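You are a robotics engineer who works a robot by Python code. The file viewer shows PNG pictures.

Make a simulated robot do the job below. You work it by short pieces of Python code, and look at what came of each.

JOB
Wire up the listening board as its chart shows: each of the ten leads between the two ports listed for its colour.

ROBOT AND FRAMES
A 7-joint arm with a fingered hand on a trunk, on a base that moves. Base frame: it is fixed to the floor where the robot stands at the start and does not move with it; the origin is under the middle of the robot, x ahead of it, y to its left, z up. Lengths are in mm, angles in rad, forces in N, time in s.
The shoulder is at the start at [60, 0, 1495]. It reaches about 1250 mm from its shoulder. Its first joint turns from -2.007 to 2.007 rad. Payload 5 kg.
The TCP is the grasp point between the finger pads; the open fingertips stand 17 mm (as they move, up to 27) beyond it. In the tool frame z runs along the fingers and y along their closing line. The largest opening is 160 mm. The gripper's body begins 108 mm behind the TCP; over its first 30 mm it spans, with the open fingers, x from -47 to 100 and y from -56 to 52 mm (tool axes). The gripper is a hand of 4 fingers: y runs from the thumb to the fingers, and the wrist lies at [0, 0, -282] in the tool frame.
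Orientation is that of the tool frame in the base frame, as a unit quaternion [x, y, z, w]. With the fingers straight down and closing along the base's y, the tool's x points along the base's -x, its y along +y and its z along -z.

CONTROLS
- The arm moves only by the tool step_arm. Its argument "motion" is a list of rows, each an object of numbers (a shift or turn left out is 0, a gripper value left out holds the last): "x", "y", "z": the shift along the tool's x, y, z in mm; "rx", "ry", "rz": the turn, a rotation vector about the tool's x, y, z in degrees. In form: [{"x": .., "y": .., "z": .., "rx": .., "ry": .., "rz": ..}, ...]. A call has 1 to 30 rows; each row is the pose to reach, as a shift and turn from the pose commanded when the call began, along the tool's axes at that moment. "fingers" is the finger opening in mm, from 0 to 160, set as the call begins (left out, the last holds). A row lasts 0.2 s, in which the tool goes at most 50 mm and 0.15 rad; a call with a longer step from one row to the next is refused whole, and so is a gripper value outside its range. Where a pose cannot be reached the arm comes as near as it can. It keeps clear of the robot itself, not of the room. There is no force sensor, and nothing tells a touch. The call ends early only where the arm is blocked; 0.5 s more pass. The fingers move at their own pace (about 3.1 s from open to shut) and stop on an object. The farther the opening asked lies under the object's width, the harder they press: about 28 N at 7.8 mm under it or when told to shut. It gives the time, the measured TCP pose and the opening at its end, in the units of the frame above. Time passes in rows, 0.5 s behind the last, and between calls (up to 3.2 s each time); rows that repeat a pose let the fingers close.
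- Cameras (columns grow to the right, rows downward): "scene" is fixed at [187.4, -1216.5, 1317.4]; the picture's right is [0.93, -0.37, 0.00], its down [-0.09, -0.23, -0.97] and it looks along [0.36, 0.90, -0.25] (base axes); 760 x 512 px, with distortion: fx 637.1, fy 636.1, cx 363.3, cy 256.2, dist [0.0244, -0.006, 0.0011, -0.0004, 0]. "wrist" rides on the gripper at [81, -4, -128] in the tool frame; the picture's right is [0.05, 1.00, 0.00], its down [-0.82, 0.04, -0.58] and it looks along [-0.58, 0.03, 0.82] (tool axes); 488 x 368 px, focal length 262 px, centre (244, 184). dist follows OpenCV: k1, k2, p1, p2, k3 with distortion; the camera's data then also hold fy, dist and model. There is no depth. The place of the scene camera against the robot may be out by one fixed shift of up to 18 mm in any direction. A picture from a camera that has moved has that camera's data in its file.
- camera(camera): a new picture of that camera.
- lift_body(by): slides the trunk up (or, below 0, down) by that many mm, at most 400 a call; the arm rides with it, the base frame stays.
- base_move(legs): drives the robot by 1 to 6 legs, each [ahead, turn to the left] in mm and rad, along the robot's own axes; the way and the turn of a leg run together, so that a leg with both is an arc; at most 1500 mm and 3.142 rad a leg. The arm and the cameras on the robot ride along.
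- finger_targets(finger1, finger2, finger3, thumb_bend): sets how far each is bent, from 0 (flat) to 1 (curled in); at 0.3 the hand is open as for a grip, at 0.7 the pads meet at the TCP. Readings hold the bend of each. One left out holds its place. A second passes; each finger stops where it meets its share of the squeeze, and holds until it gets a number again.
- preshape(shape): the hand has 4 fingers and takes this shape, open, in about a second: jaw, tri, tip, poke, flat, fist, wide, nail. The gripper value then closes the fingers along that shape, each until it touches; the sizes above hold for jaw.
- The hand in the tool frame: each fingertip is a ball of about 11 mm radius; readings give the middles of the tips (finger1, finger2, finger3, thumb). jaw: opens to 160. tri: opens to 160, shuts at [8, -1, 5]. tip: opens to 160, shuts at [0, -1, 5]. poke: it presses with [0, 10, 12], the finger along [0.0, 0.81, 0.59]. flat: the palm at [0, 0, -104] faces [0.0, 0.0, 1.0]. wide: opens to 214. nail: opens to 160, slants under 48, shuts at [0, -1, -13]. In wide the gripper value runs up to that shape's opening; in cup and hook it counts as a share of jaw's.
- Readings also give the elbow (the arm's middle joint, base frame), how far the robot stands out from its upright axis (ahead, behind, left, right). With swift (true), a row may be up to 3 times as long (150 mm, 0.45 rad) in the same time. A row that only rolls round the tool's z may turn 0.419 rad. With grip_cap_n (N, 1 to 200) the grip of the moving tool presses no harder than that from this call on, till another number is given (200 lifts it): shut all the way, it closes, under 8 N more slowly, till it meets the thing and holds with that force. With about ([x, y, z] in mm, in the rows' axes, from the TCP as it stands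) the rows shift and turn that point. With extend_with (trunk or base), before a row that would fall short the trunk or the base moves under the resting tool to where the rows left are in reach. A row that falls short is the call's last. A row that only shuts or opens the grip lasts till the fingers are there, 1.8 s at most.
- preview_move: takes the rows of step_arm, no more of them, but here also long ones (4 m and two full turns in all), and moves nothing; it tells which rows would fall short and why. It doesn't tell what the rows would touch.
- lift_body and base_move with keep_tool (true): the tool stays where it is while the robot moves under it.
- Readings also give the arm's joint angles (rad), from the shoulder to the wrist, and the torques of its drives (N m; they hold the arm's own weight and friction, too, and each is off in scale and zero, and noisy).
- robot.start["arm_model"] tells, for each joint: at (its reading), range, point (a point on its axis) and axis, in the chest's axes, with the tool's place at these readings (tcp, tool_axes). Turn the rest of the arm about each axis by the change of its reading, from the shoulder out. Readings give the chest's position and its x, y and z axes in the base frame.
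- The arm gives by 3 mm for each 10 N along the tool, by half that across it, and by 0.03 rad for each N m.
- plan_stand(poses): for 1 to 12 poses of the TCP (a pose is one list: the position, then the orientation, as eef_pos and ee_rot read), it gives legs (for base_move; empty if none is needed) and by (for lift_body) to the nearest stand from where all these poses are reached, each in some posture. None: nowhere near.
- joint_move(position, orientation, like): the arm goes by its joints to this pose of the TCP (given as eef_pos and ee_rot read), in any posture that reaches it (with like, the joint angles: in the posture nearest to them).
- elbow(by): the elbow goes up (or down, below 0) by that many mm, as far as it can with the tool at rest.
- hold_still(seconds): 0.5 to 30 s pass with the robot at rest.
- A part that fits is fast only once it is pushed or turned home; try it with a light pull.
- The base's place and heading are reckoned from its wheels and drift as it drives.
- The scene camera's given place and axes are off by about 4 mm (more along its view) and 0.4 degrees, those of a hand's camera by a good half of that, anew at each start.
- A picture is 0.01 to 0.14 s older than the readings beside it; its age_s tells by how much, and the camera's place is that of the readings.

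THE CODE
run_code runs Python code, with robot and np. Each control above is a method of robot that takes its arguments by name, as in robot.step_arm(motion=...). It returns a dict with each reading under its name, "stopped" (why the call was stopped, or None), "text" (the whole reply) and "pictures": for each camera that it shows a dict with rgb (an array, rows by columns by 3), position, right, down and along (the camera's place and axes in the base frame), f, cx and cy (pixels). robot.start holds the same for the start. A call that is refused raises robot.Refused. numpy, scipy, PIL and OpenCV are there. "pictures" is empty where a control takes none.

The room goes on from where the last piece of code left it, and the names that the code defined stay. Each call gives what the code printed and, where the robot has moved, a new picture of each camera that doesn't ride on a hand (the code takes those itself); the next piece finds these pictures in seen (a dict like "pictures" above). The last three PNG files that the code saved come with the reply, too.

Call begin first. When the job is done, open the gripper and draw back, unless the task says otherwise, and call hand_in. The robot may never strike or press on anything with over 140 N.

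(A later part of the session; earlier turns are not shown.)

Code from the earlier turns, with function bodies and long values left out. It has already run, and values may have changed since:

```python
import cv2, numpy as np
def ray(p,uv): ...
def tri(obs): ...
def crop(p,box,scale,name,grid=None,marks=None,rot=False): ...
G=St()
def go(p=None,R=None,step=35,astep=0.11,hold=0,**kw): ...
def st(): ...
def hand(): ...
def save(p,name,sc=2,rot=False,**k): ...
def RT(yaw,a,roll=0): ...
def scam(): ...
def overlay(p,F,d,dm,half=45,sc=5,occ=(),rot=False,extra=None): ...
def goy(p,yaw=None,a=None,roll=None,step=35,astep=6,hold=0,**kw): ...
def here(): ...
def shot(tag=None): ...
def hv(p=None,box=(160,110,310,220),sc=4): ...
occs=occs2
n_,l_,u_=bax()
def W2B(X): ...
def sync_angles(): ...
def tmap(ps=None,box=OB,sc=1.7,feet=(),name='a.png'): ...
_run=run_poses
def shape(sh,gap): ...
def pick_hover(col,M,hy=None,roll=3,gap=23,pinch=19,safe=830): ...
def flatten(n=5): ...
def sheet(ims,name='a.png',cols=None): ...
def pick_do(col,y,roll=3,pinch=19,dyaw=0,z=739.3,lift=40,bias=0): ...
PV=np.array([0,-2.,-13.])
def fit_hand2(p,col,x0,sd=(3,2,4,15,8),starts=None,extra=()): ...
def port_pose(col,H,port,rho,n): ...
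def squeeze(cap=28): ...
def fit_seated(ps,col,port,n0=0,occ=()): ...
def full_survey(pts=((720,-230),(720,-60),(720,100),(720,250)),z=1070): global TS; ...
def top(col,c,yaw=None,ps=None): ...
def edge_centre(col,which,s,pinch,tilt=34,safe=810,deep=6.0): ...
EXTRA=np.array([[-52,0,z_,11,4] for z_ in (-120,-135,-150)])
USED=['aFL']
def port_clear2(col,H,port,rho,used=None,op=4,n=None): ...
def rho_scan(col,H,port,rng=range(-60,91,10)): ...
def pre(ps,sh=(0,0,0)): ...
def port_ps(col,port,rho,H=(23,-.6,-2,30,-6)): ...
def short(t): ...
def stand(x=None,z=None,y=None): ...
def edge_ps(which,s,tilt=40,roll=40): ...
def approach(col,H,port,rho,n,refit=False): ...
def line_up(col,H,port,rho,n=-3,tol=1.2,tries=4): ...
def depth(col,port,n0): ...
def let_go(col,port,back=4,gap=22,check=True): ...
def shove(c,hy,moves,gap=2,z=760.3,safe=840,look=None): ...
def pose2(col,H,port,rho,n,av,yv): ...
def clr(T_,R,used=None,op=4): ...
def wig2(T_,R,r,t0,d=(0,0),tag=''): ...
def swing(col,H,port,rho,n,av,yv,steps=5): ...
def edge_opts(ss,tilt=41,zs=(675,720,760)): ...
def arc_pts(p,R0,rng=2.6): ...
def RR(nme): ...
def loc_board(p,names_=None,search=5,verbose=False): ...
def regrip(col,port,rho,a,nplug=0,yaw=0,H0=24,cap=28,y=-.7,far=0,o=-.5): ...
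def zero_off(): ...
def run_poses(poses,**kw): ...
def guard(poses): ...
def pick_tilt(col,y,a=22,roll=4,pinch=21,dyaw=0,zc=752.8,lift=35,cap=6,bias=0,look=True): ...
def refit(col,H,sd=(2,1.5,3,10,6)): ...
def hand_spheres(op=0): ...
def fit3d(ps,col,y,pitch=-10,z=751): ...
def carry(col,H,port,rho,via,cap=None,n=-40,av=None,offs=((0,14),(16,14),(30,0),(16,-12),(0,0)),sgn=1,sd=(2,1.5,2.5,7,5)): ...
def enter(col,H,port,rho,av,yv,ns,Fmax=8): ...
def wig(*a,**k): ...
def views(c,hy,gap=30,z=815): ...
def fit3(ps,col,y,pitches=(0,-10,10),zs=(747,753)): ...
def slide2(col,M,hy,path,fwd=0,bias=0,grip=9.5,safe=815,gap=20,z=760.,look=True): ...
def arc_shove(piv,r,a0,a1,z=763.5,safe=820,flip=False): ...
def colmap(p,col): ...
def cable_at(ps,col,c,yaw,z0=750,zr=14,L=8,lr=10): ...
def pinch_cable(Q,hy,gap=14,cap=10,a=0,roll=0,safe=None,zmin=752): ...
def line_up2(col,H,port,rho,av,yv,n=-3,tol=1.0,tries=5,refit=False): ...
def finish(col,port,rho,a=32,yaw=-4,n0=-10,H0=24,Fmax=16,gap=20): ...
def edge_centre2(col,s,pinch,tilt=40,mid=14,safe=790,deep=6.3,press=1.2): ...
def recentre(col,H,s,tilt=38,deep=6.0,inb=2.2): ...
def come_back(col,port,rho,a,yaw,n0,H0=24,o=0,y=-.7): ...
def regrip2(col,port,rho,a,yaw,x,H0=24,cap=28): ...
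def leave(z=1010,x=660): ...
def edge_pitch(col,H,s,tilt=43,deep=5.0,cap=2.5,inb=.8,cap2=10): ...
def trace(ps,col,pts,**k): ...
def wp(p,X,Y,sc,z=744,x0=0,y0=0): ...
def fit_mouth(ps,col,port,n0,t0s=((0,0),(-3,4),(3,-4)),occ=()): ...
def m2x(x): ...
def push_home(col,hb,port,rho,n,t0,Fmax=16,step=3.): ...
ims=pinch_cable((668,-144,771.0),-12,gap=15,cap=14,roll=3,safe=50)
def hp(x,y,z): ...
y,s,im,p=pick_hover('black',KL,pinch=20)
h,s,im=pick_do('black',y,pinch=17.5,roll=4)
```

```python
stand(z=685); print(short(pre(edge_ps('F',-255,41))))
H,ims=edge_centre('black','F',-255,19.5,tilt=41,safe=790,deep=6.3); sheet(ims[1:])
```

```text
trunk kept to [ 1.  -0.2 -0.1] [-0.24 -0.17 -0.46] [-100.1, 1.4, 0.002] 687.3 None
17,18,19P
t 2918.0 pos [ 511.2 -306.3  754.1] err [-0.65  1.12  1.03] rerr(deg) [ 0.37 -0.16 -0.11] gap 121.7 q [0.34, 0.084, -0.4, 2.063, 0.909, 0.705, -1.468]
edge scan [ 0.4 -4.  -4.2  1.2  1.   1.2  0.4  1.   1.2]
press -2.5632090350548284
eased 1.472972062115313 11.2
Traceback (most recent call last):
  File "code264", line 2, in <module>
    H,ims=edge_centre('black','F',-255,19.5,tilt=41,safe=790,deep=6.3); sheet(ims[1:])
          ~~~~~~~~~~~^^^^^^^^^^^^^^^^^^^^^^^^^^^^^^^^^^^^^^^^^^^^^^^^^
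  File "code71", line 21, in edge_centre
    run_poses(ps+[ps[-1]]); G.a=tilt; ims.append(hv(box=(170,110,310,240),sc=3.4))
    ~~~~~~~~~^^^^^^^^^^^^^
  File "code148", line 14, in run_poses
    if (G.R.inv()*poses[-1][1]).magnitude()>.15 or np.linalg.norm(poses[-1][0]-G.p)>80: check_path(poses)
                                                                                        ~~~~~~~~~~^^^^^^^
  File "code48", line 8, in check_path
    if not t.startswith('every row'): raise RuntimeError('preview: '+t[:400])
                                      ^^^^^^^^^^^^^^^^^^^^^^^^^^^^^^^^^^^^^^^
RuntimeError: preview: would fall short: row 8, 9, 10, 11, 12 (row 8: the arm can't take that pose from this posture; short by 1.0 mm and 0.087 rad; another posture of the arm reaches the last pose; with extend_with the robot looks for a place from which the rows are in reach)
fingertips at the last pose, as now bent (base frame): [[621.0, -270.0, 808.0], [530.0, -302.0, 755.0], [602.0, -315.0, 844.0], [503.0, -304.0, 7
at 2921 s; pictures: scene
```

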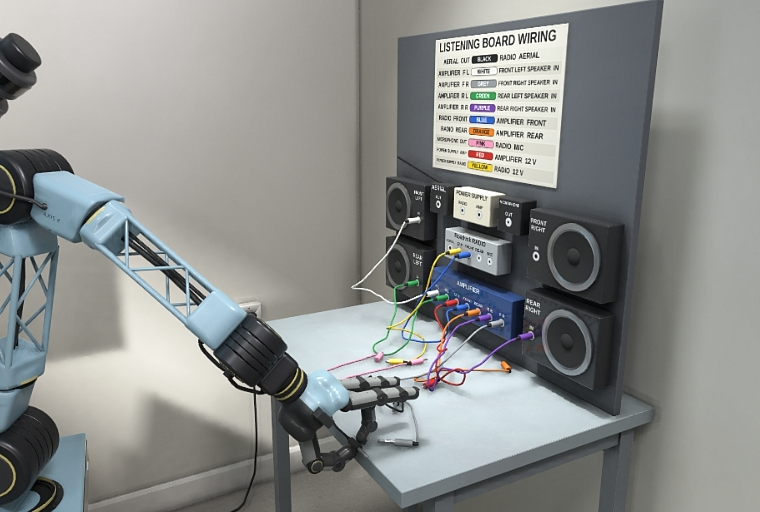

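```python
i0=hv(box=(170,110,310,240),sc=3.4); go(fingers=0,grip_cap_n=6,hold=3); i1=hv(box=(170,110,310,240),sc=3.4); st()
hy=G.yaw; Cw=G.p+G.R.apply(PV); z0=G.last['chest position'][2]
def tiltps(t,roll=40,n=12): return [(Cw-RT(hy,a,40+(roll-40)*a/t).apply(PV),RT(hy,a,40+(roll-40)*a/t)) for a in np.linspace(0,t,n)[1:]]
for roll in (40,35,45):
    print(roll,[(dz,short(pre(tiltps(40,roll),(0,0,-dz)))) for dz in (-30,0,30,60)])
sheet([i0,i1])
```

```text
t 2922.5 pos [ 527.4 -303.6  735.5] err [0.47 1.43 0.38] rerr(deg) [ 0.37 -0.16 -0.11] gap 8.5 q [0.339, 0.124, -0.386, 2.061, 0.96, 0.677, -1.506]
40 [(-30, 'ok'), (0, '8,9,10,11P'), (30, 'ok'), (60, '9,10,11B')]
35 [(-30, 'ok'), (0, 'ok'), (30, 'ok'), (60, 'ok')]
45 [(-30, '9,10,11P'), (0, 'ok'), (30, '8,9,10,11P'), (60, '9,10,11B')]
at 2922 s; pictures: scene, a.png
```

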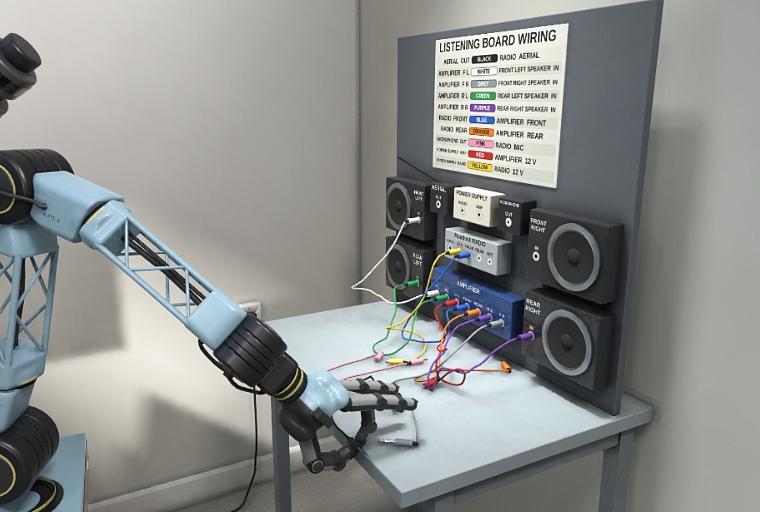

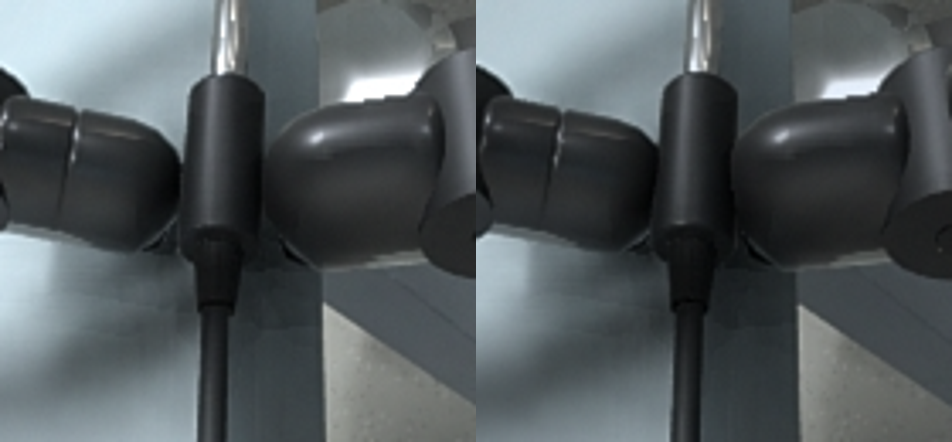

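```python
ps=tiltps(40,35); assert pre(ps)=='ok'
zt=RT(hy,0,40).apply([0,0,1])
go(fingers=11.5,grip_cap_n=200,hold=3); _run(ps+[ps[-1]]); G.a=40; G.roll=35; i0=hv(box=(170,110,310,240),sc=3.4)
go(fingers=0,grip_cap_n=8,hold=4); print('gap',G.last['finger_gap']); st()
go(G.p-zt*14,step=5); go(G.p+[0,0,35],step=10); flatten()
p=shot(); G.tips=p['tips']; H,s_,m=fit_hand2(p,'black',[19.5,-1.5,0,35,0],sd=(3,2,3,12,8)); sheet([i0,overlay(p,*m,half=50,sc=4.4,occ=occs(p),rot=True)])
```

```text
gap 8.9
t 2928.2 pos [ 526.1 -311.   737.5] err [0.75 2.62 0.72] rerr(deg) [-0.1  -0.55 -0.31] gap 8.9 q [-0.346, 0.07, -0.698, 2.232, -1.473, 0.361, 1.1]
inhand [19.48 -0.99 -0.41 38.61 -1.45] 1.0 | alt [(np.float64(0.87), [19.1, -1.4, -1.4, 34.3, -3.2])]
at 2935 s; pictures: scene, a.png
```

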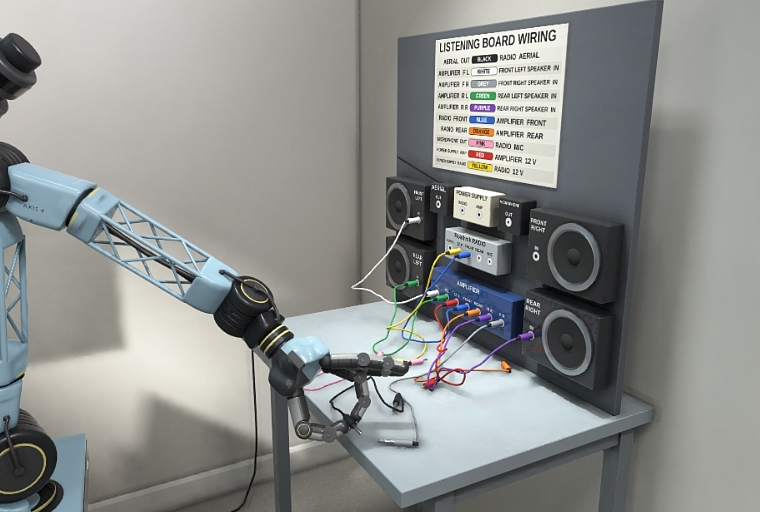

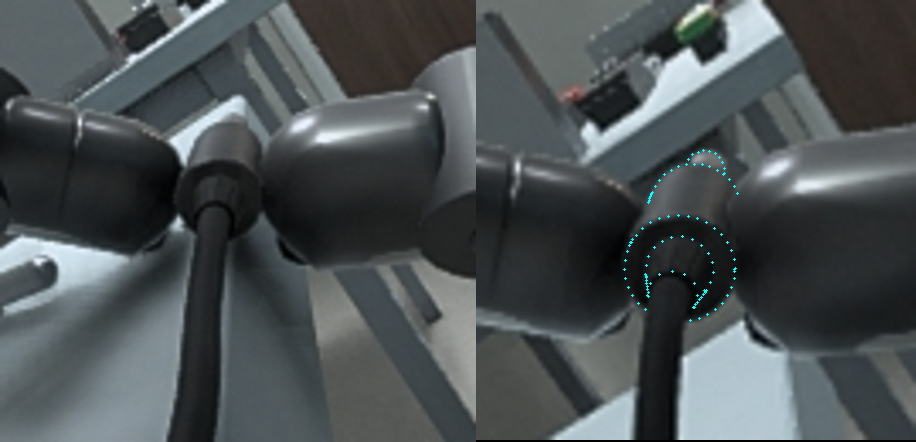

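```python
goy(here()+[40,0,30],a=20,roll=15,step=12); squeeze(20); stand(z=780)
rho_scan('black',H,'rAer',range(-50,1,10)); rho=-30
print(pre(port_ps('black','rAer',rho,H=H)))
H,ims=carry('black',H,'rAer',rho,[([580,-180,930],-50,22,5),([620,-10,990],-5,30,-15),([700,45,985],6,36,-28)],sgn=-1); sheet(ims)
```

```text
gap 6.1
fingers gap 114.7 bend [0.14, 0.74, 0.0, 0.59] tips [[29.8, 108.1, -1.8], [0.1, 11.9, -12.9], [-29.2, 126.7, -16.5], [-0.4, -16.9, -13.4]]
trunk kept to [ 0.6  0.6 -1.6] [ 0.24 -0.56 -0.51] [-100.1, 1.4, 0.002] 776.7 None
[(-50, (6.2, 3, 2.3, 4)), (-40, (-6.6, 3, 5.5, 0)), (-30, (-8.5, 3, 0.8, 0)), (-20, (-1.6, 3, -4.6, 0)), (-10, (-8.5, 3, -10.5, 0)), (0, (-8.5, 3, -12.5, 0))]
ok
t 2957.4 pos [822.7  52.1 959.1] err [-0.66 -0.38  5.45] rerr(deg) [ 0.31 -0.54 -0.56] gap 115.9 q [-0.372, 0.408, -0.241, 1.414, -0.55, 0.7, -1.388]
inhand [19.64 -0.73  0.11 35.57 -2.66] 0.73 | alt [(np.float64(0.67), [19.4, -1.0, -1.3, 41.0, 0.4])]
at 2962 s; pictures: scene, a.png
```

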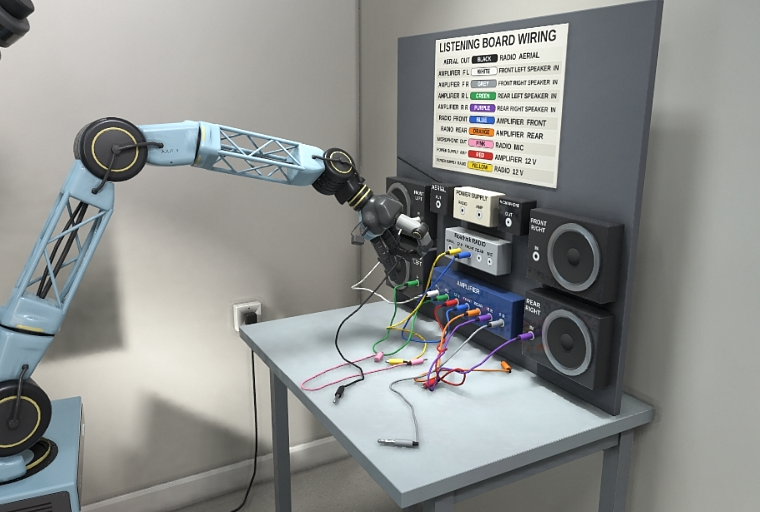

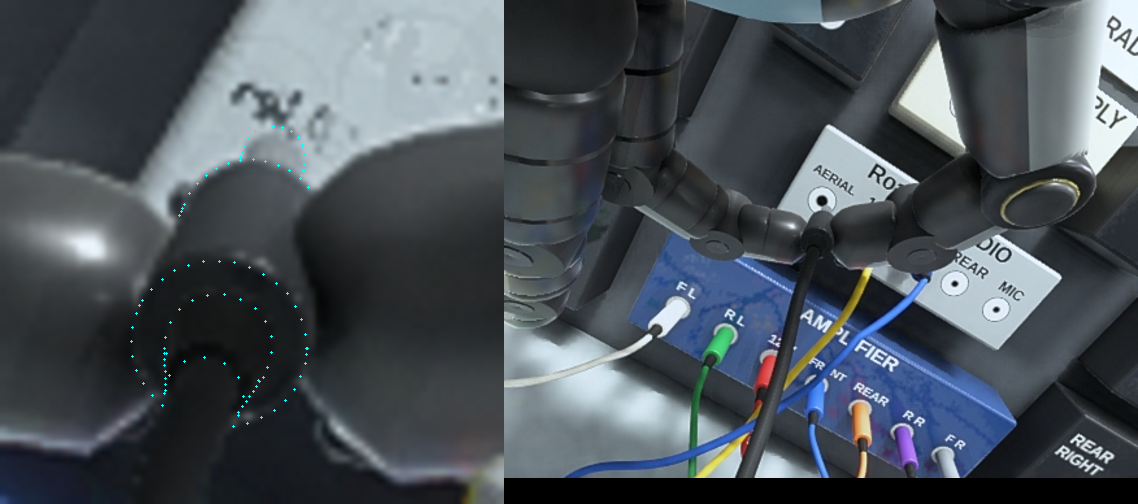

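```python
flatten(8); hand(); av=H[3]; yv=-4
for r in (-30,-34,-38,-42): print(r,[(n,clr(*pose2('black',H,'rAer',r,n,av,yv))) for n in (12,18)],[port_clear2('black',[24,-.7,-.5,a_,y_],'rAer',r) for a_,y_ in ((34,-4),(36,-6))])
rho=-35
H,tb,im=line_up2('black',H,'rAer',rho,av,yv)
t0,n,im2=enter('black',H,'rAer',rho,av,yv,[0,3,6,9,12,15,18]); sheet([im,im2])
```

```text
fingers gap 131.3 bend [0.0, 0.74, 0.0, 0.59] tips [[29.7, 126.5, -15.9], [0.1, 11.9, -12.9], [-29.2, 126.7, -16.5], [-0.4, -16.9, -13.4]]
-30 [(12, (13.2, 3, 2.1)), (18, (7.2, 3, 0.7))] [(-0.3, 3, 0.3, 0), (4.8, 3, 0.2, 0)]
-34 [(12, (13.2, 3, 3.9)), (18, (7.2, 3, 2.7))] [(-0.3, 3, 2.2, 0), (4.8, 3, 2.2, 0)]
-38 [(12, (13.3, 3, 5.6)), (18, (7.4, 3, 4.5))] [(-0.1, 3, 4.1, 0), (4.9, 3, 4.1, 0)]
-42 [(12, (14.2, 3, 7.2)), (18, (8.5, 3, 6.3))] [(1.7, 3, 5.8, 0), (5.9, 3, 5.8, 0)]
loc {'a12': 34, 'aF': 13, 'aFL': 38, 'aR': 35, 'aRL': 35, 'aRR': 33, 'psA': 20, 'rAer': 38, 'rF': 13, 'rMic': 48, 'rR': 48} [ 1.02 -0.75 -0.4 ] [-0.08 -0.02 -0.13] mad 0.09
tip n,l,u [-7.35 -3.22  2.56] dir deg [0.68 0.04] hand off [ 1.22 -0.68  5.53]
loc {'a12': 23, 'aF': 13, 'aFL': 39, 'aR': 36, 'aRL': 35, 'aRR': 34, 'psA': 30, 'rAer': 28, 'rF': 16, 'rMic': 47, 'rR': 47} [ 0.76 -0.37  0.73] [-0.09 -0.04 -0.13] mad 0.09
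tip n,l,u [-3.35 -0.17  1.  ] dir deg [0.69 0.06] hand off [ 0.94 -0.58  5.93]
loc {'a12': 25, 'aF': 12, 'aFL': 39, 'aR': 37, 'aRL': 36, 'aRR': 35, 'psA': 31, 'rAer': 28, 'rF': 18, 'rMic': 48, 'rR': 47} [ 0.91 -0.13  0.56] [-0.1  -0.05 -0.13] mad 0.09
tip n,l,u [-3.08  0.05  0.73] dir deg [0.69 0.07] hand off [ 0.91 -0.23  6.06]
0 lag [-0.6  0.6 -2.1] F [-0. -0.  1.]
3 lag [ 0.2 -0.6 -1.6] F [ 0. -1.  0.]
6 lag [-1.2  0.6 -0.6] F [ 0. -1. -0.]
9 lag [-0.1  0.3 -0.5] F [-0. -1.  0.]
12 lag [-1.5 -0.2 -0.2] F [-0. -0.  2.]
15 lag [-1.6 -0.8 -0. ] F [ 4. -2.  1.]
18 lag [-3.1 -0.5 -1.4] F [-0.  0.  1.]
at 2980 s; pictures: scene, a.png
```

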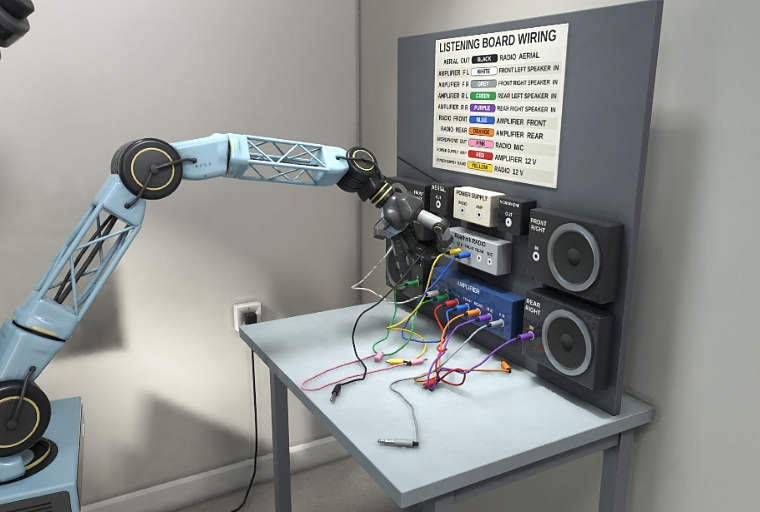

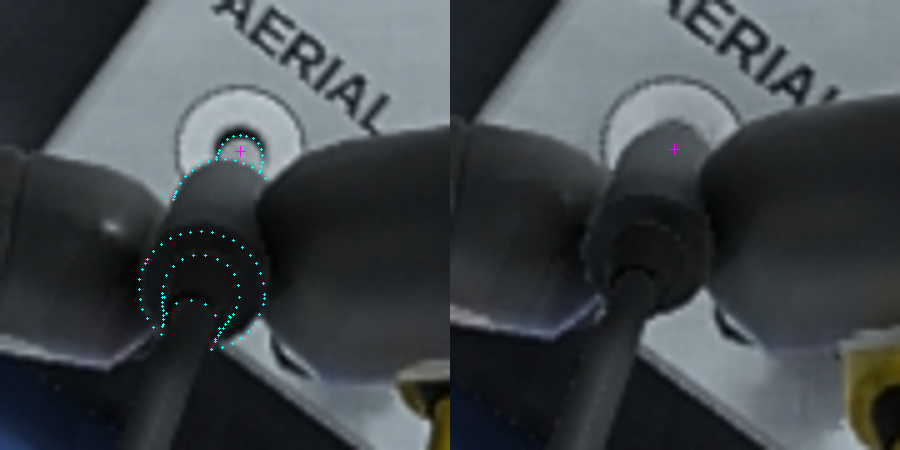

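```python
ims=finish('black','rAer',-40,a=36,yaw=-6,n0=-13); sheet(ims)
```

```text
depth [-12.43  -0.19  -0.05   1.62   1.85] 1.19
clear (5.2, 3, 4.9, 0)
loc {'a12': 27, 'aF': 26, 'aFL': 39, 'aR': 33, 'aRL': 33, 'rAer': 26, 'rF': 31, 'rMic': 48, 'rR': 48} [-0.4  -0.07  0.51] [-0.1   0.03 -0.12] mad 0.07
gap 7.2 [-1.1 -0.5 -0.2]
20.0 lag [-1.5 -0.2  0.7] F [ 2. -1.  0.]
23.0 lag [-2.   1.1  0.3] F [6. 0. 2.]
26.0 lag [-2.9 -0.   0.4] F [ 8. -0.  0.]
29.0 lag [-3.3 -0.   0.6] F [5. 1. 1.]
32.4 lag [-2.5  0.7  0.6] F [8. 0. 3.]
34.4 lag [-3.1 -0.1  0.4] F [ 9. -1.  2.]
36.4 lag [-3.7 -0.   0.9] F [ 8. -0.  2.]
38.4 lag [-4.3 -0.5  0.3] F [10.  3.  1.]
40.4 lag [-5.5 -2.   0.7] F [17.  4.  1.]
at 3008 s; pictures: scene, a.png
```

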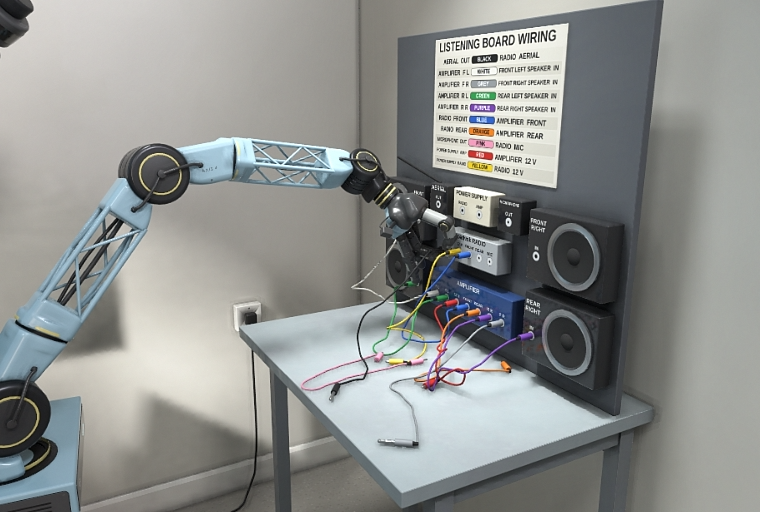

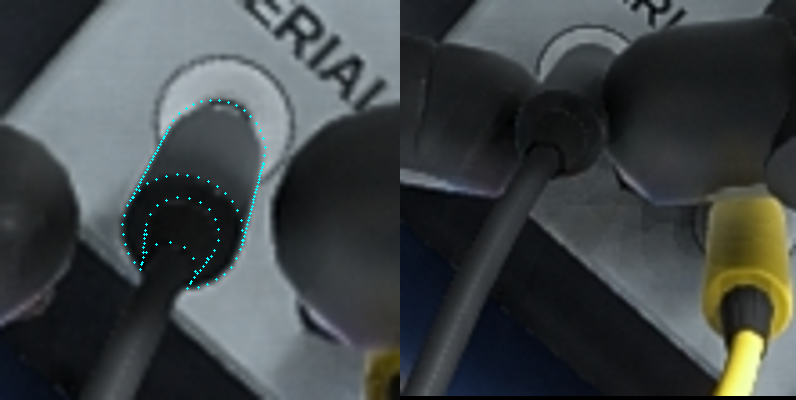

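```python
x,ims=let_go('black','rAer',back=5); sheet(ims)
```

```text
loc {'a12': 33, 'aF': 32, 'aFL': 38, 'aRL': 34, 'aer': 48, 'psA': 48, 'r12': 29, 'rAer': 31, 'rF': 27, 'rMic': 48, 'rR': 48, 'sRL': 24} [ 0.9  -2.25 -0.79] [-0.1   0.03 -0.11] mad 0.11
Traceback (most recent call last):
  File "code270", line 1, in <module>
    x,ims=let_go('black','rAer',back=5); sheet(ims)
          ~~~~~~^^^^^^^^^^^^^^^^^^^^^^^
  File "code115", line 5, in let_go
    go(G.p-n_*15-side*35,step=12,hold=2); p2=shot(); loc_board(p2,verbose=True)
    ~~^^^^^^^^^^^^^^^^^^^^^^^^^^^^^^^^^^
  File "code3", line 41, in go
    return run_poses(ps,**kw)
  File "code148", line 13, in run_poses
    if w<G.margin and w<guard([(G.p,G.R)])-.3: raise RuntimeError('guard: board clearance %.1f'%w)
                                               ^^^^^^^^^^^^^^^^^^^^^^^^^^^^^^^^^^^^^^^^^^^^^^^^^^^
RuntimeError: guard: board clearance -9.5
at 3013 s; pictures: scene
```

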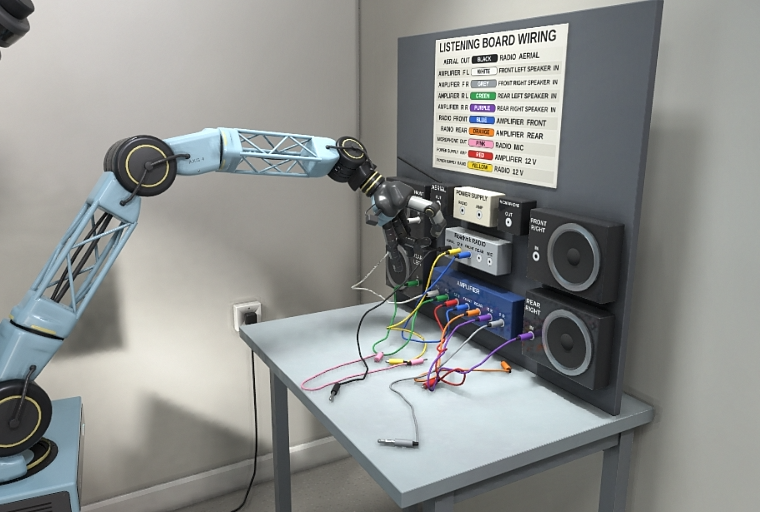

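```python
p1=shot(); loc_board(p1,verbose=True)
go(G.p-n_*22,step=10); go(G.p+u_*32,step=10,hold=2); p2=shot(); loc_board(p2,verbose=True); sync_angles()
x,s,m=fit_seated([p1,p2],'black','rAer',n0=0,occ=occs(p1)); print('seat',x,round(s,2))
sheet([overlay(p1,*m,half=35,sc=6,rot=True),overlay(p2,*m,half=35,sc=6,rot=True),hv(p2,box=(150,60,330,200),sc=3)])
```

```text
loc {'a12': 33, 'aF': 31, 'aFL': 38, 'aRL': 34, 'aer': 48, 'psA': 48, 'r12': 29, 'rAer': 31, 'rF': 27, 'rMic': 48, 'rR': 48, 'sRL': 24} [ 0.9  -2.24 -0.79] [-0.1   0.04 -0.11] mad 0.1
loc {'a12': 20, 'aF': 23, 'aFL': 39, 'aRL': 33, 'aer': 48, 'mic': 30, 'psA': 48, 'r12': 30, 'rAer': 34, 'rF': 30, 'rMic': 48, 'rR': 48, 'sRL': 35} [-0.15 -0.57  0.63] [-0.07  0.08 -0.11] mad 0.09
seat [ 0.26  0.02 -0.27 -0.58  0.28] 1.31
at 3015 s; pictures: scene, a.png
```

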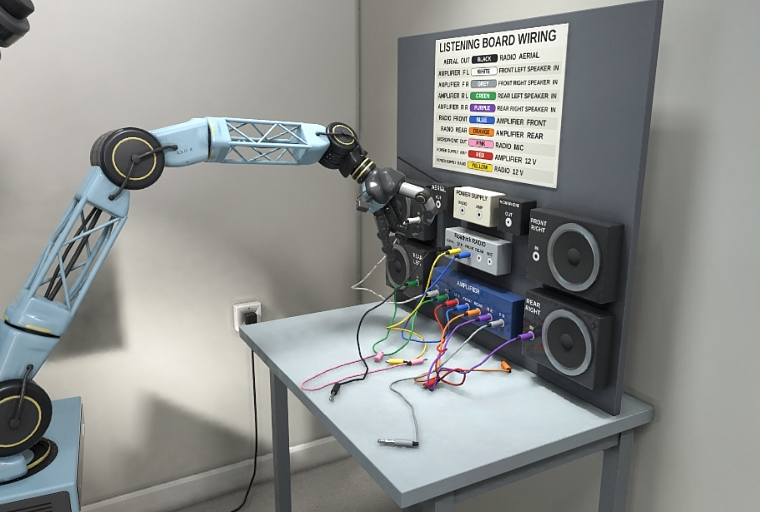

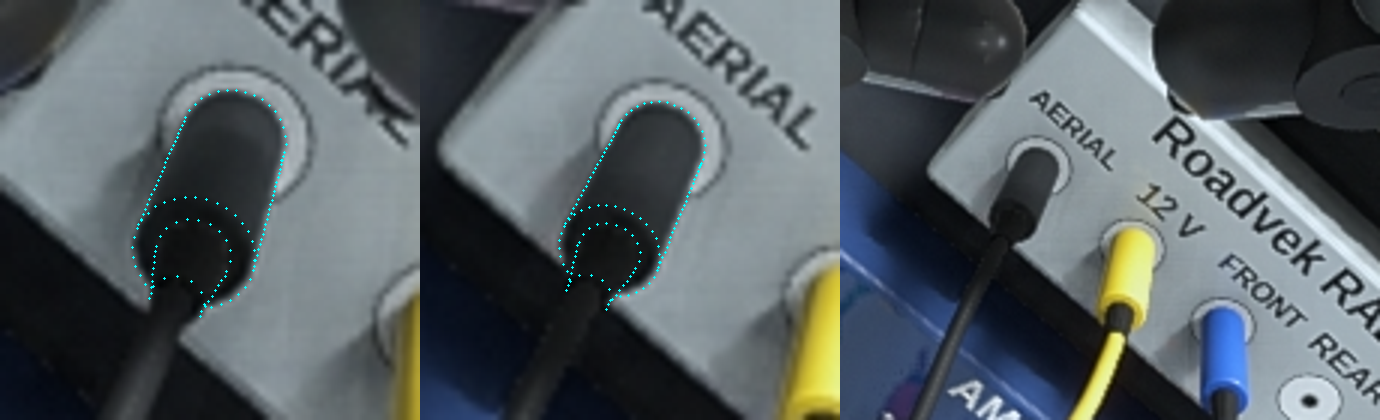

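```python
USED.append('rAer'); leave(z=1060,x=640); full_survey(pts=((670,-280),(660,-130),(740,-90),(720,60))); tmap()
```

```text
at 3034 s; pictures: scene, a.png
```

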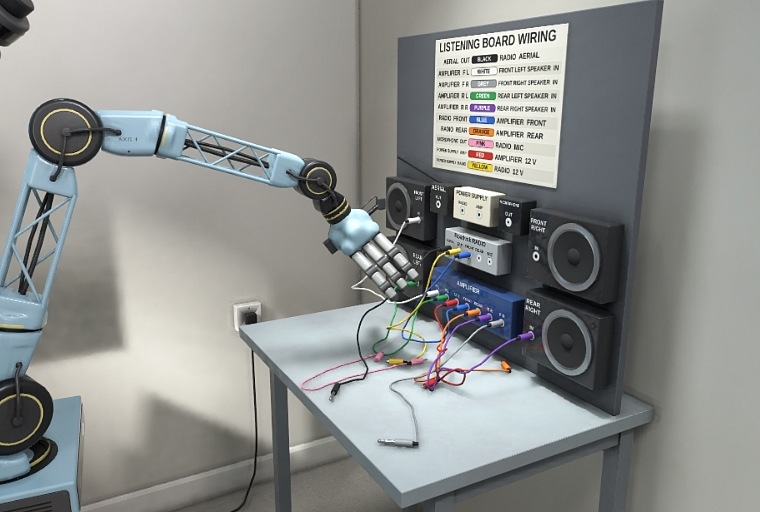

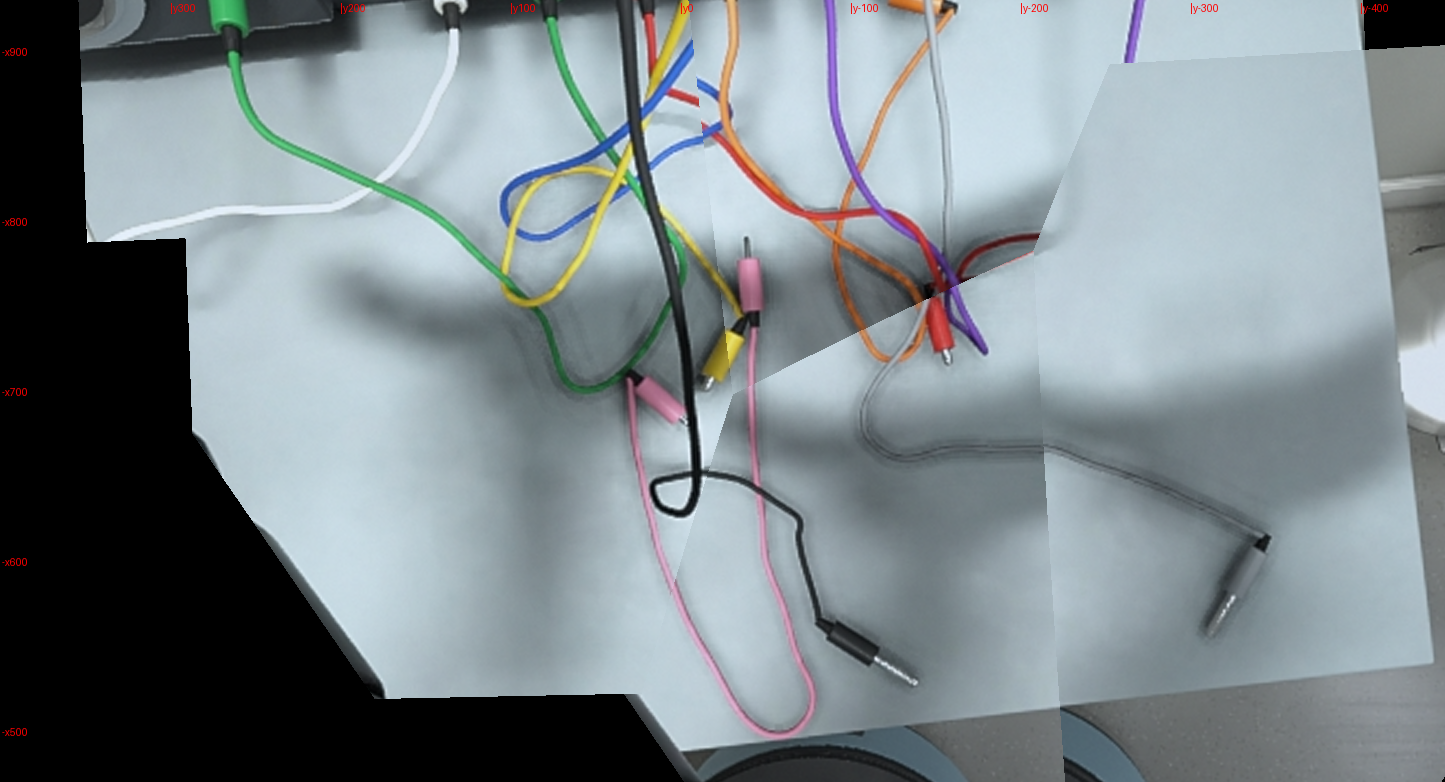

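```python
G.mode='nail'; KR=top('black',(552,-101),-125)
for a_ in (4,8,12): print(a_,[(r,)+clr(*port_pose('black',[19,-1.5,11,a_,0],'aer',r,14)) for r in (20,30,40,50)])
goy([560,-150,920],-125,0,0); shape('nail',23); goy([545,-125,830])
y,s,im,p=pick_hover('black',KR,pinch=19,safe=810); sheet([im,save(p,None,1.4,rot=True),crop(scam(),(280,290,440,430),3.6,None)])
```

```text
black [ 552.93 -101.69 -120.97] 1.37
4 [(20, 12.8, 3, 76.4), (30, 19.1, 0, 68.5), (40, 12.3, 4, 61.0), (50, -2.6, 4, 53.4)]
8 [(20, 14.8, 3, 76.4), (30, 20.4, 0, 68.5), (40, 17.4, 4, 61.0), (50, 4.7, 4, 53.4)]
12 [(20, 16.8, 3, 76.4), (30, 20.7, 0, 68.4), (40, 20.4, 0, 61.0), (50, 12.3, 4, 53.4)]
hover black [ 553.09 -102.47 -122.44] 1.14 moved [ 0.15 -0.78]
at 3045 s; pictures: scene, a.png
```

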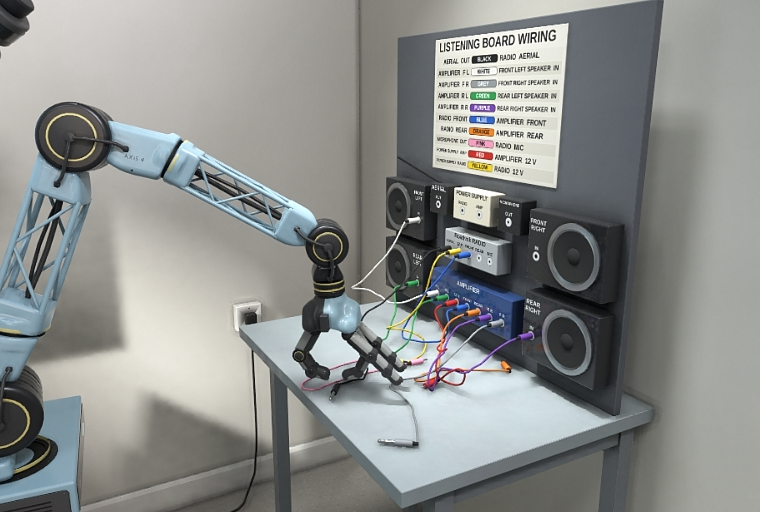

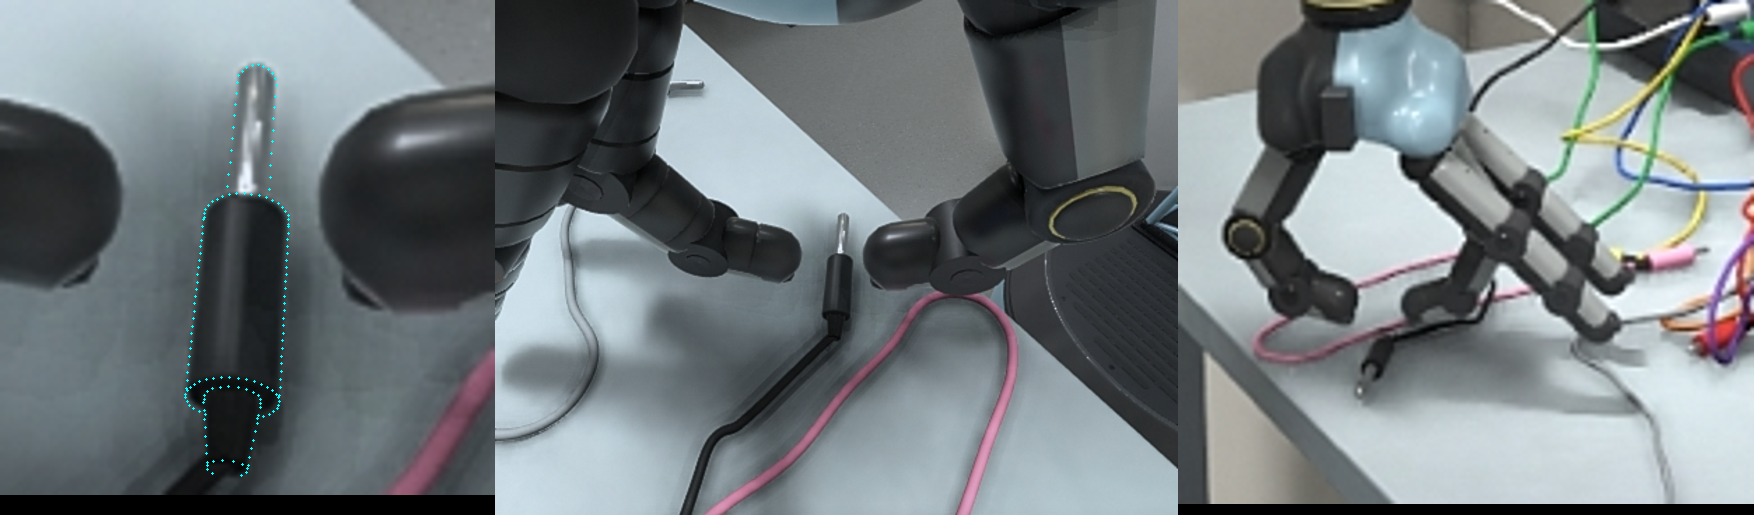

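```python
H,ims=pick_tilt('black',y,a=7,roll=0,pinch=19,zc=752.4); sheet(ims)
```

```text
hover black [ 553.25 -102.62 -122.64] 1.25 moved [ 0.16 -0.15]
down [0.08 1.29 1.3 ] [-1. -0. -0.]
nail gap 5.3 bend [0.23, 0.74, 0.27, 0.59] tips [[30.3, 99.1, 2.9], [0.3, 11.1, -11.3], [-29.7, 94.2, 4.9], [0.2, -17.0, -13.9]]
inhand [19.88 -1.95 10.62  3.61 -1.01] 1.3 | alt []
at 3056 s; pictures: scene, a.png
```

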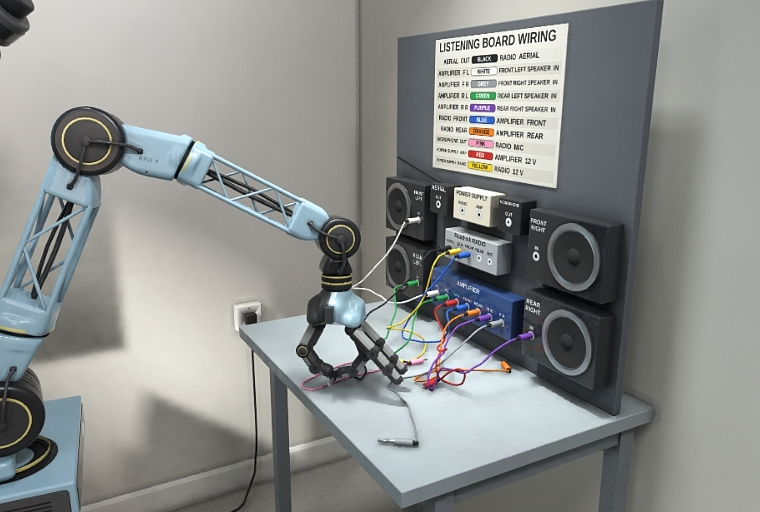

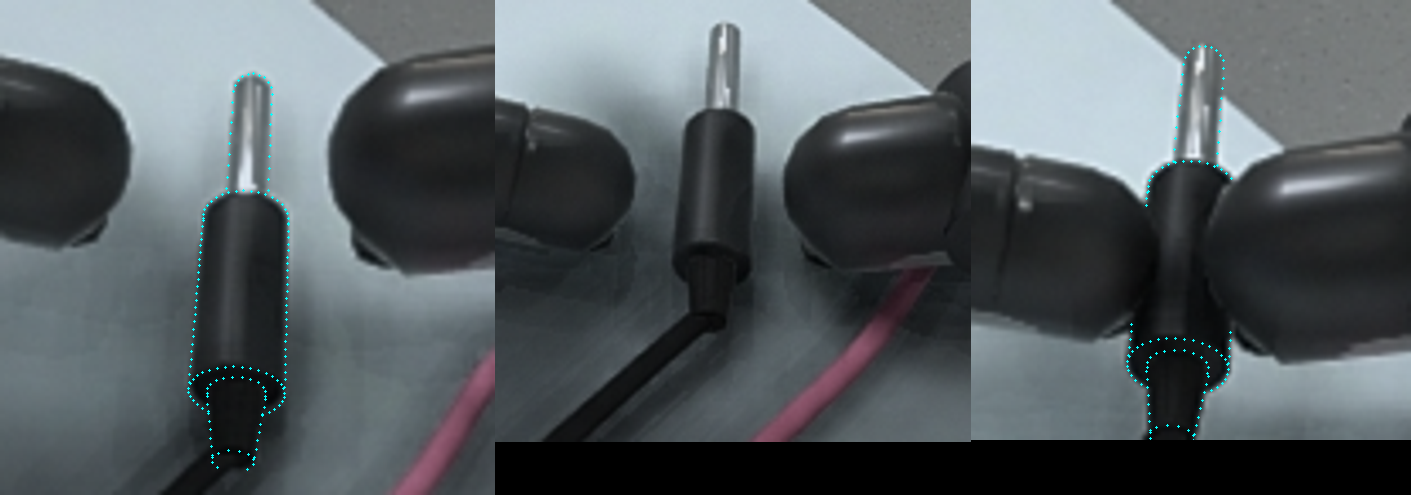

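```python
rho=30
goy([560,-80,860],-100,5,0,step=10,astep=4); goy([600,0,960],-40,5,5,step=10,astep=4); i0=save(shot(),None,1.2,rot=True)
z0=G.last['chest position'][2]
T2,R2=port_pose('black',H,'aer',rho,18); T3,R3=port_pose('black',[23,-.7,0,30,-2],'aer',rho,36)
path=[(np.array([680,60,1040.]),RT(0,5,15)),(T2-n_*100,R2),(T2-n_*50,R2),(T2,R2),(T3,R3)]
for dz in (100,170,240): print(dz,[(dx,short(pre(path,(-dx,0,-dz)))) for dx in (0,50,90)])
sheet([i0])
```

```text
100 [(0, '4,5S'), (50, 'ok'), (90, 'ok')]
170 [(0, '4S'), (50, 'ok'), (90, 'ok')]
240 [(0, 'ok'), (50, 'ok'), (90, 'ok')]
at 3062 s; pictures: scene, a.png
```

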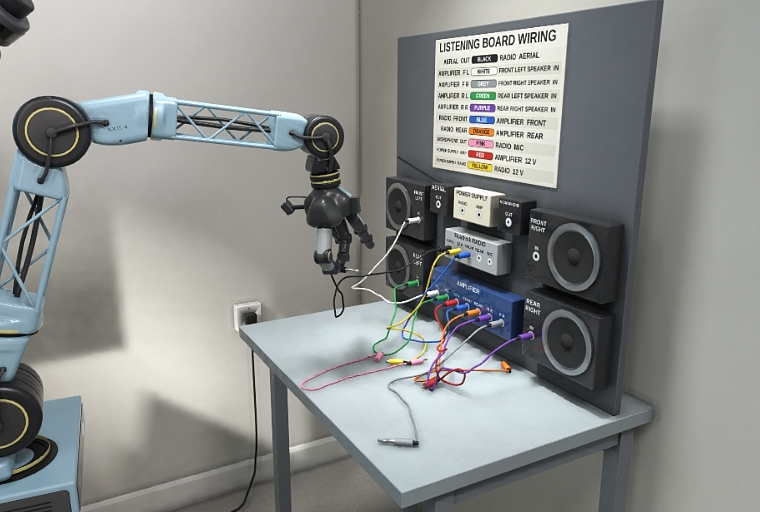

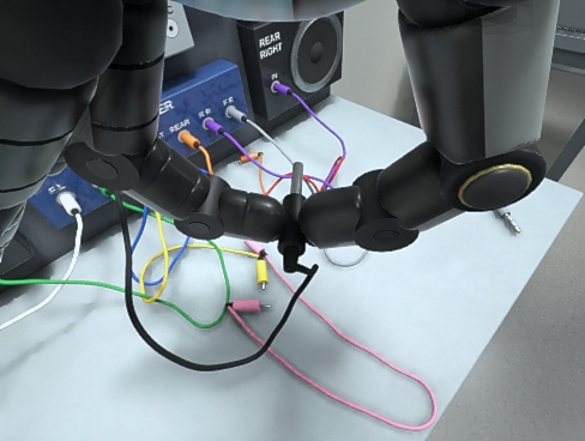

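```python
stand(x=-35,z=930); ps=[]
for P,yw,a_,r_ in (([680,60,1080],0,15,10),([720,200,1120],6,20,0)):
    goy(P,yw,a_,r_,step=12,astep=4,hold=2); q=shot(); loc_board(q,verbose=True); ps.append(q)
s_=scam()
sheet([crop(ps[0],(200,120,488,368),2.4,None,grid=20),crop(ps[1],(100,120,388,368),2.4,None,grid=20),crop(s_,(385,140,455,220),7,None,grid=10)])
```

```text
trunk kept to [-0.3 -0.9 -1.4] [ 0.07 -0.52 -0.35] [-100.1, 1.4, 0.002] 930.2 None
base kept to [-0.9  1.2  3.1] [ 0.13 -0.67 -0.24] [-37.6, 0.2, -0.001] 931.4 None
loc: nothing
loc: nothing
at 3074 s; pictures: scene, a.png
```

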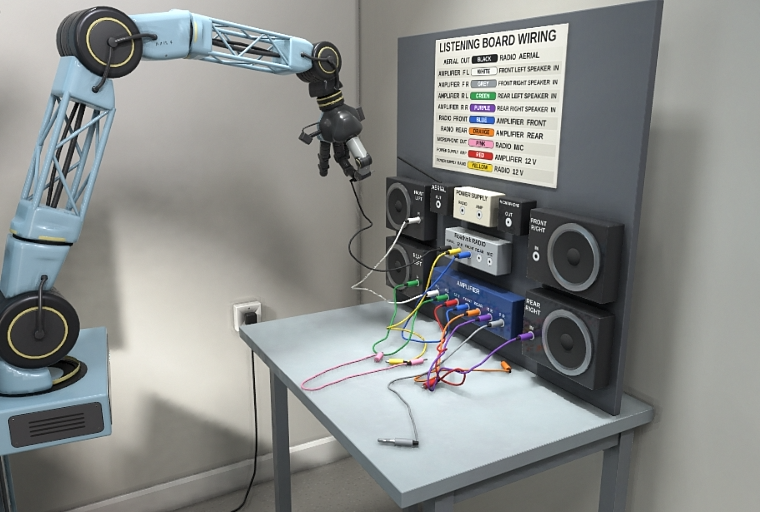

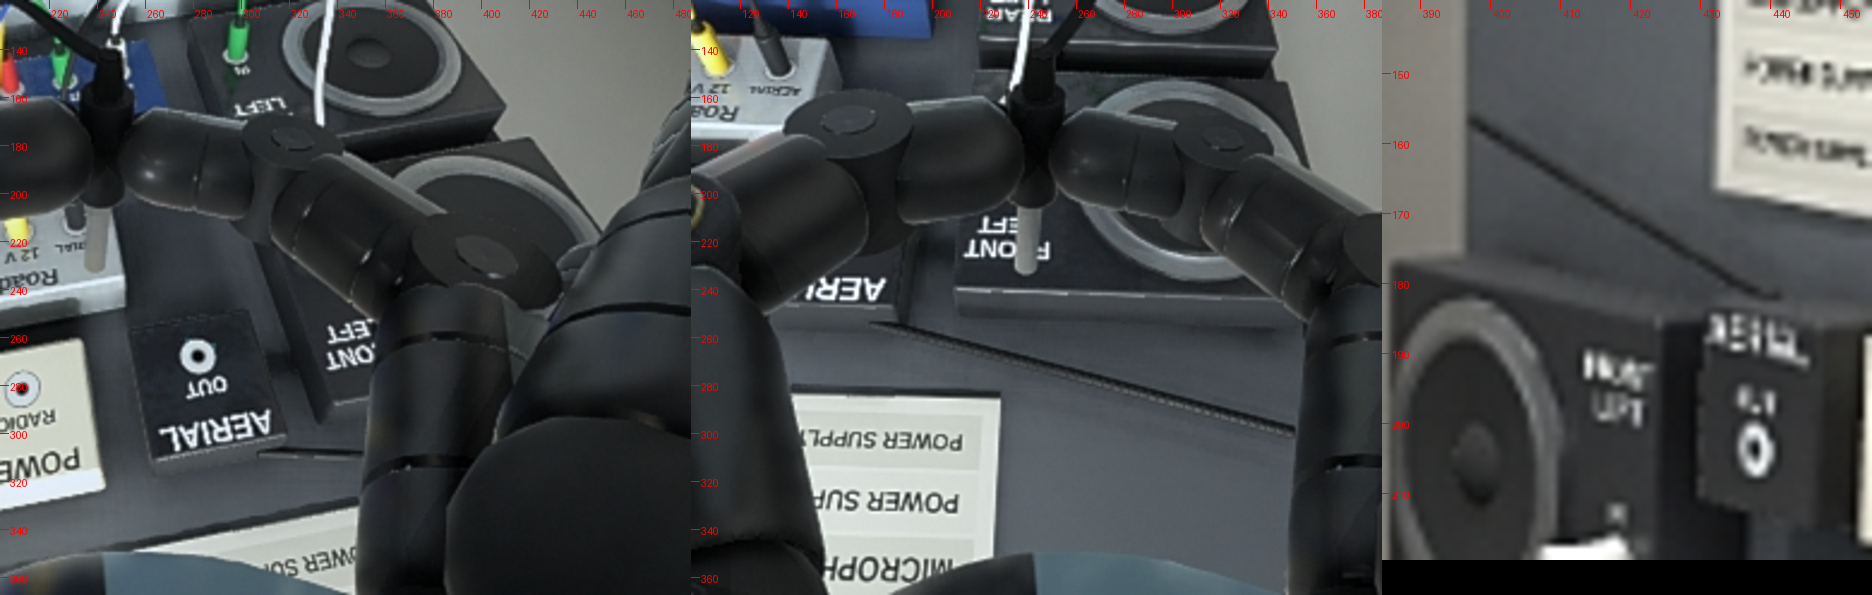

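```python
X,e=tri([(ps[0],(308,308)),(ps[1],(175,254)),(s_,(441,182))]); A0=W2B(X); print(A0,e)
def onn(p,uv,n):
    o,d=ray(p,uv); t=(n-W2B(o)[0])/(d@n_); return W2B(o+d*t)
for n0 in (A0[0],): A1=onn(ps[1],(351,299),n0); A2=onn(s_,(397,157),n0); print(A1,A2)
ROD=np.linspace(A0,A2,40)
def rodclr(T_,R):
    S=np.vstack([hand_spheres(0),hand_spheres(4),EXTRA]); Pb=W2B(T_+R.apply(S[:,:3])); return round(float((np.linalg.norm(Pb[:,None]-ROD[None],axis=2).min(1)-S[:,3]-2).min()),1)
for r in (22,26,30,35,40):
    print(r,[(clr(*port_pose('black',hh,'aer',r,n))[:2],rodclr(*port_pose('black',hh,'aer',r,n))) for hh,n in ((H,16),([24,-.7,0,30,-3],35))])
```

```text
[ 20.73 145.66 267.29] [2.7, 1.8, 1.1]
[ 20.73 344.16 312.  ] [ 20.73 349.2  310.4 ]
22 [((16.5, 0), 13.5), ((4.4, 0), 9.7)]
26 [((16.5, 0), 14.9), ((4.2, 0), 10.4)]
30 [((16.5, 0), 17.5), ((4.0, 0), 13.9)]
35 [((16.5, 0), 22.9), ((3.8, 0), 20.4)]
40 [((11.7, 4), 29.6), ((3.7, 0), 27.9)]
at 3074 s; pictures: none, as the robot has not moved
```

```python
rho=31
H,ims=carry('black',H,'aer',rho,[([740,115,1085],6,8,25)],n=-35,av=5,offs=((14,-12),(30,-14),(44,0),(30,8),(0,0)),sd=(2,1.5,1,5,4))
av=max(H[3],3); yv=H[4]
H,tb,im=line_up2('black',H,'aer',rho,av,yv,n=-7,tol=.8); sheet([ims[0],im,hv(box=(200,130,290,260),sc=4)])
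```

```text
t 3081.3 pos [ 813.6  114.3 1062.3] err [1.48 0.13 0.22] rerr(deg) [ 0.01 -0.82 -0.36] gap 131.6 q [0.106, 0.593, 0.113, 1.112, 0.492, 1.419, -1.759]
inhand [19.99 -2.14 11.44  0.74 -0.34] 0.83 | alt [(np.float64(0.71), [21.3, -2.2, 10.4, 6.6, -0.2])]
loc {'aer': 48, 'rF': 16} [ 0.48 -1.03  0.79] [ 0.01  0.   -0.05] mad 0.08
tip n,l,u [-12.65  -2.08   2.4 ] dir deg [-1.47  2.82] hand off [ 1.82 -2.    1.91]
loc {'aer': 43, 'rF': 18, 'sFL': 7} [0.05 0.52 1.06] [ 0.04 -0.01 -0.15] mad 0.07
tip n,l,u [-7.25 -0.42 -0.32] dir deg [-1.57  2.84] hand off [ 1.63 -2.09  0.82]
at 3088 s; pictures: scene, a.png
```

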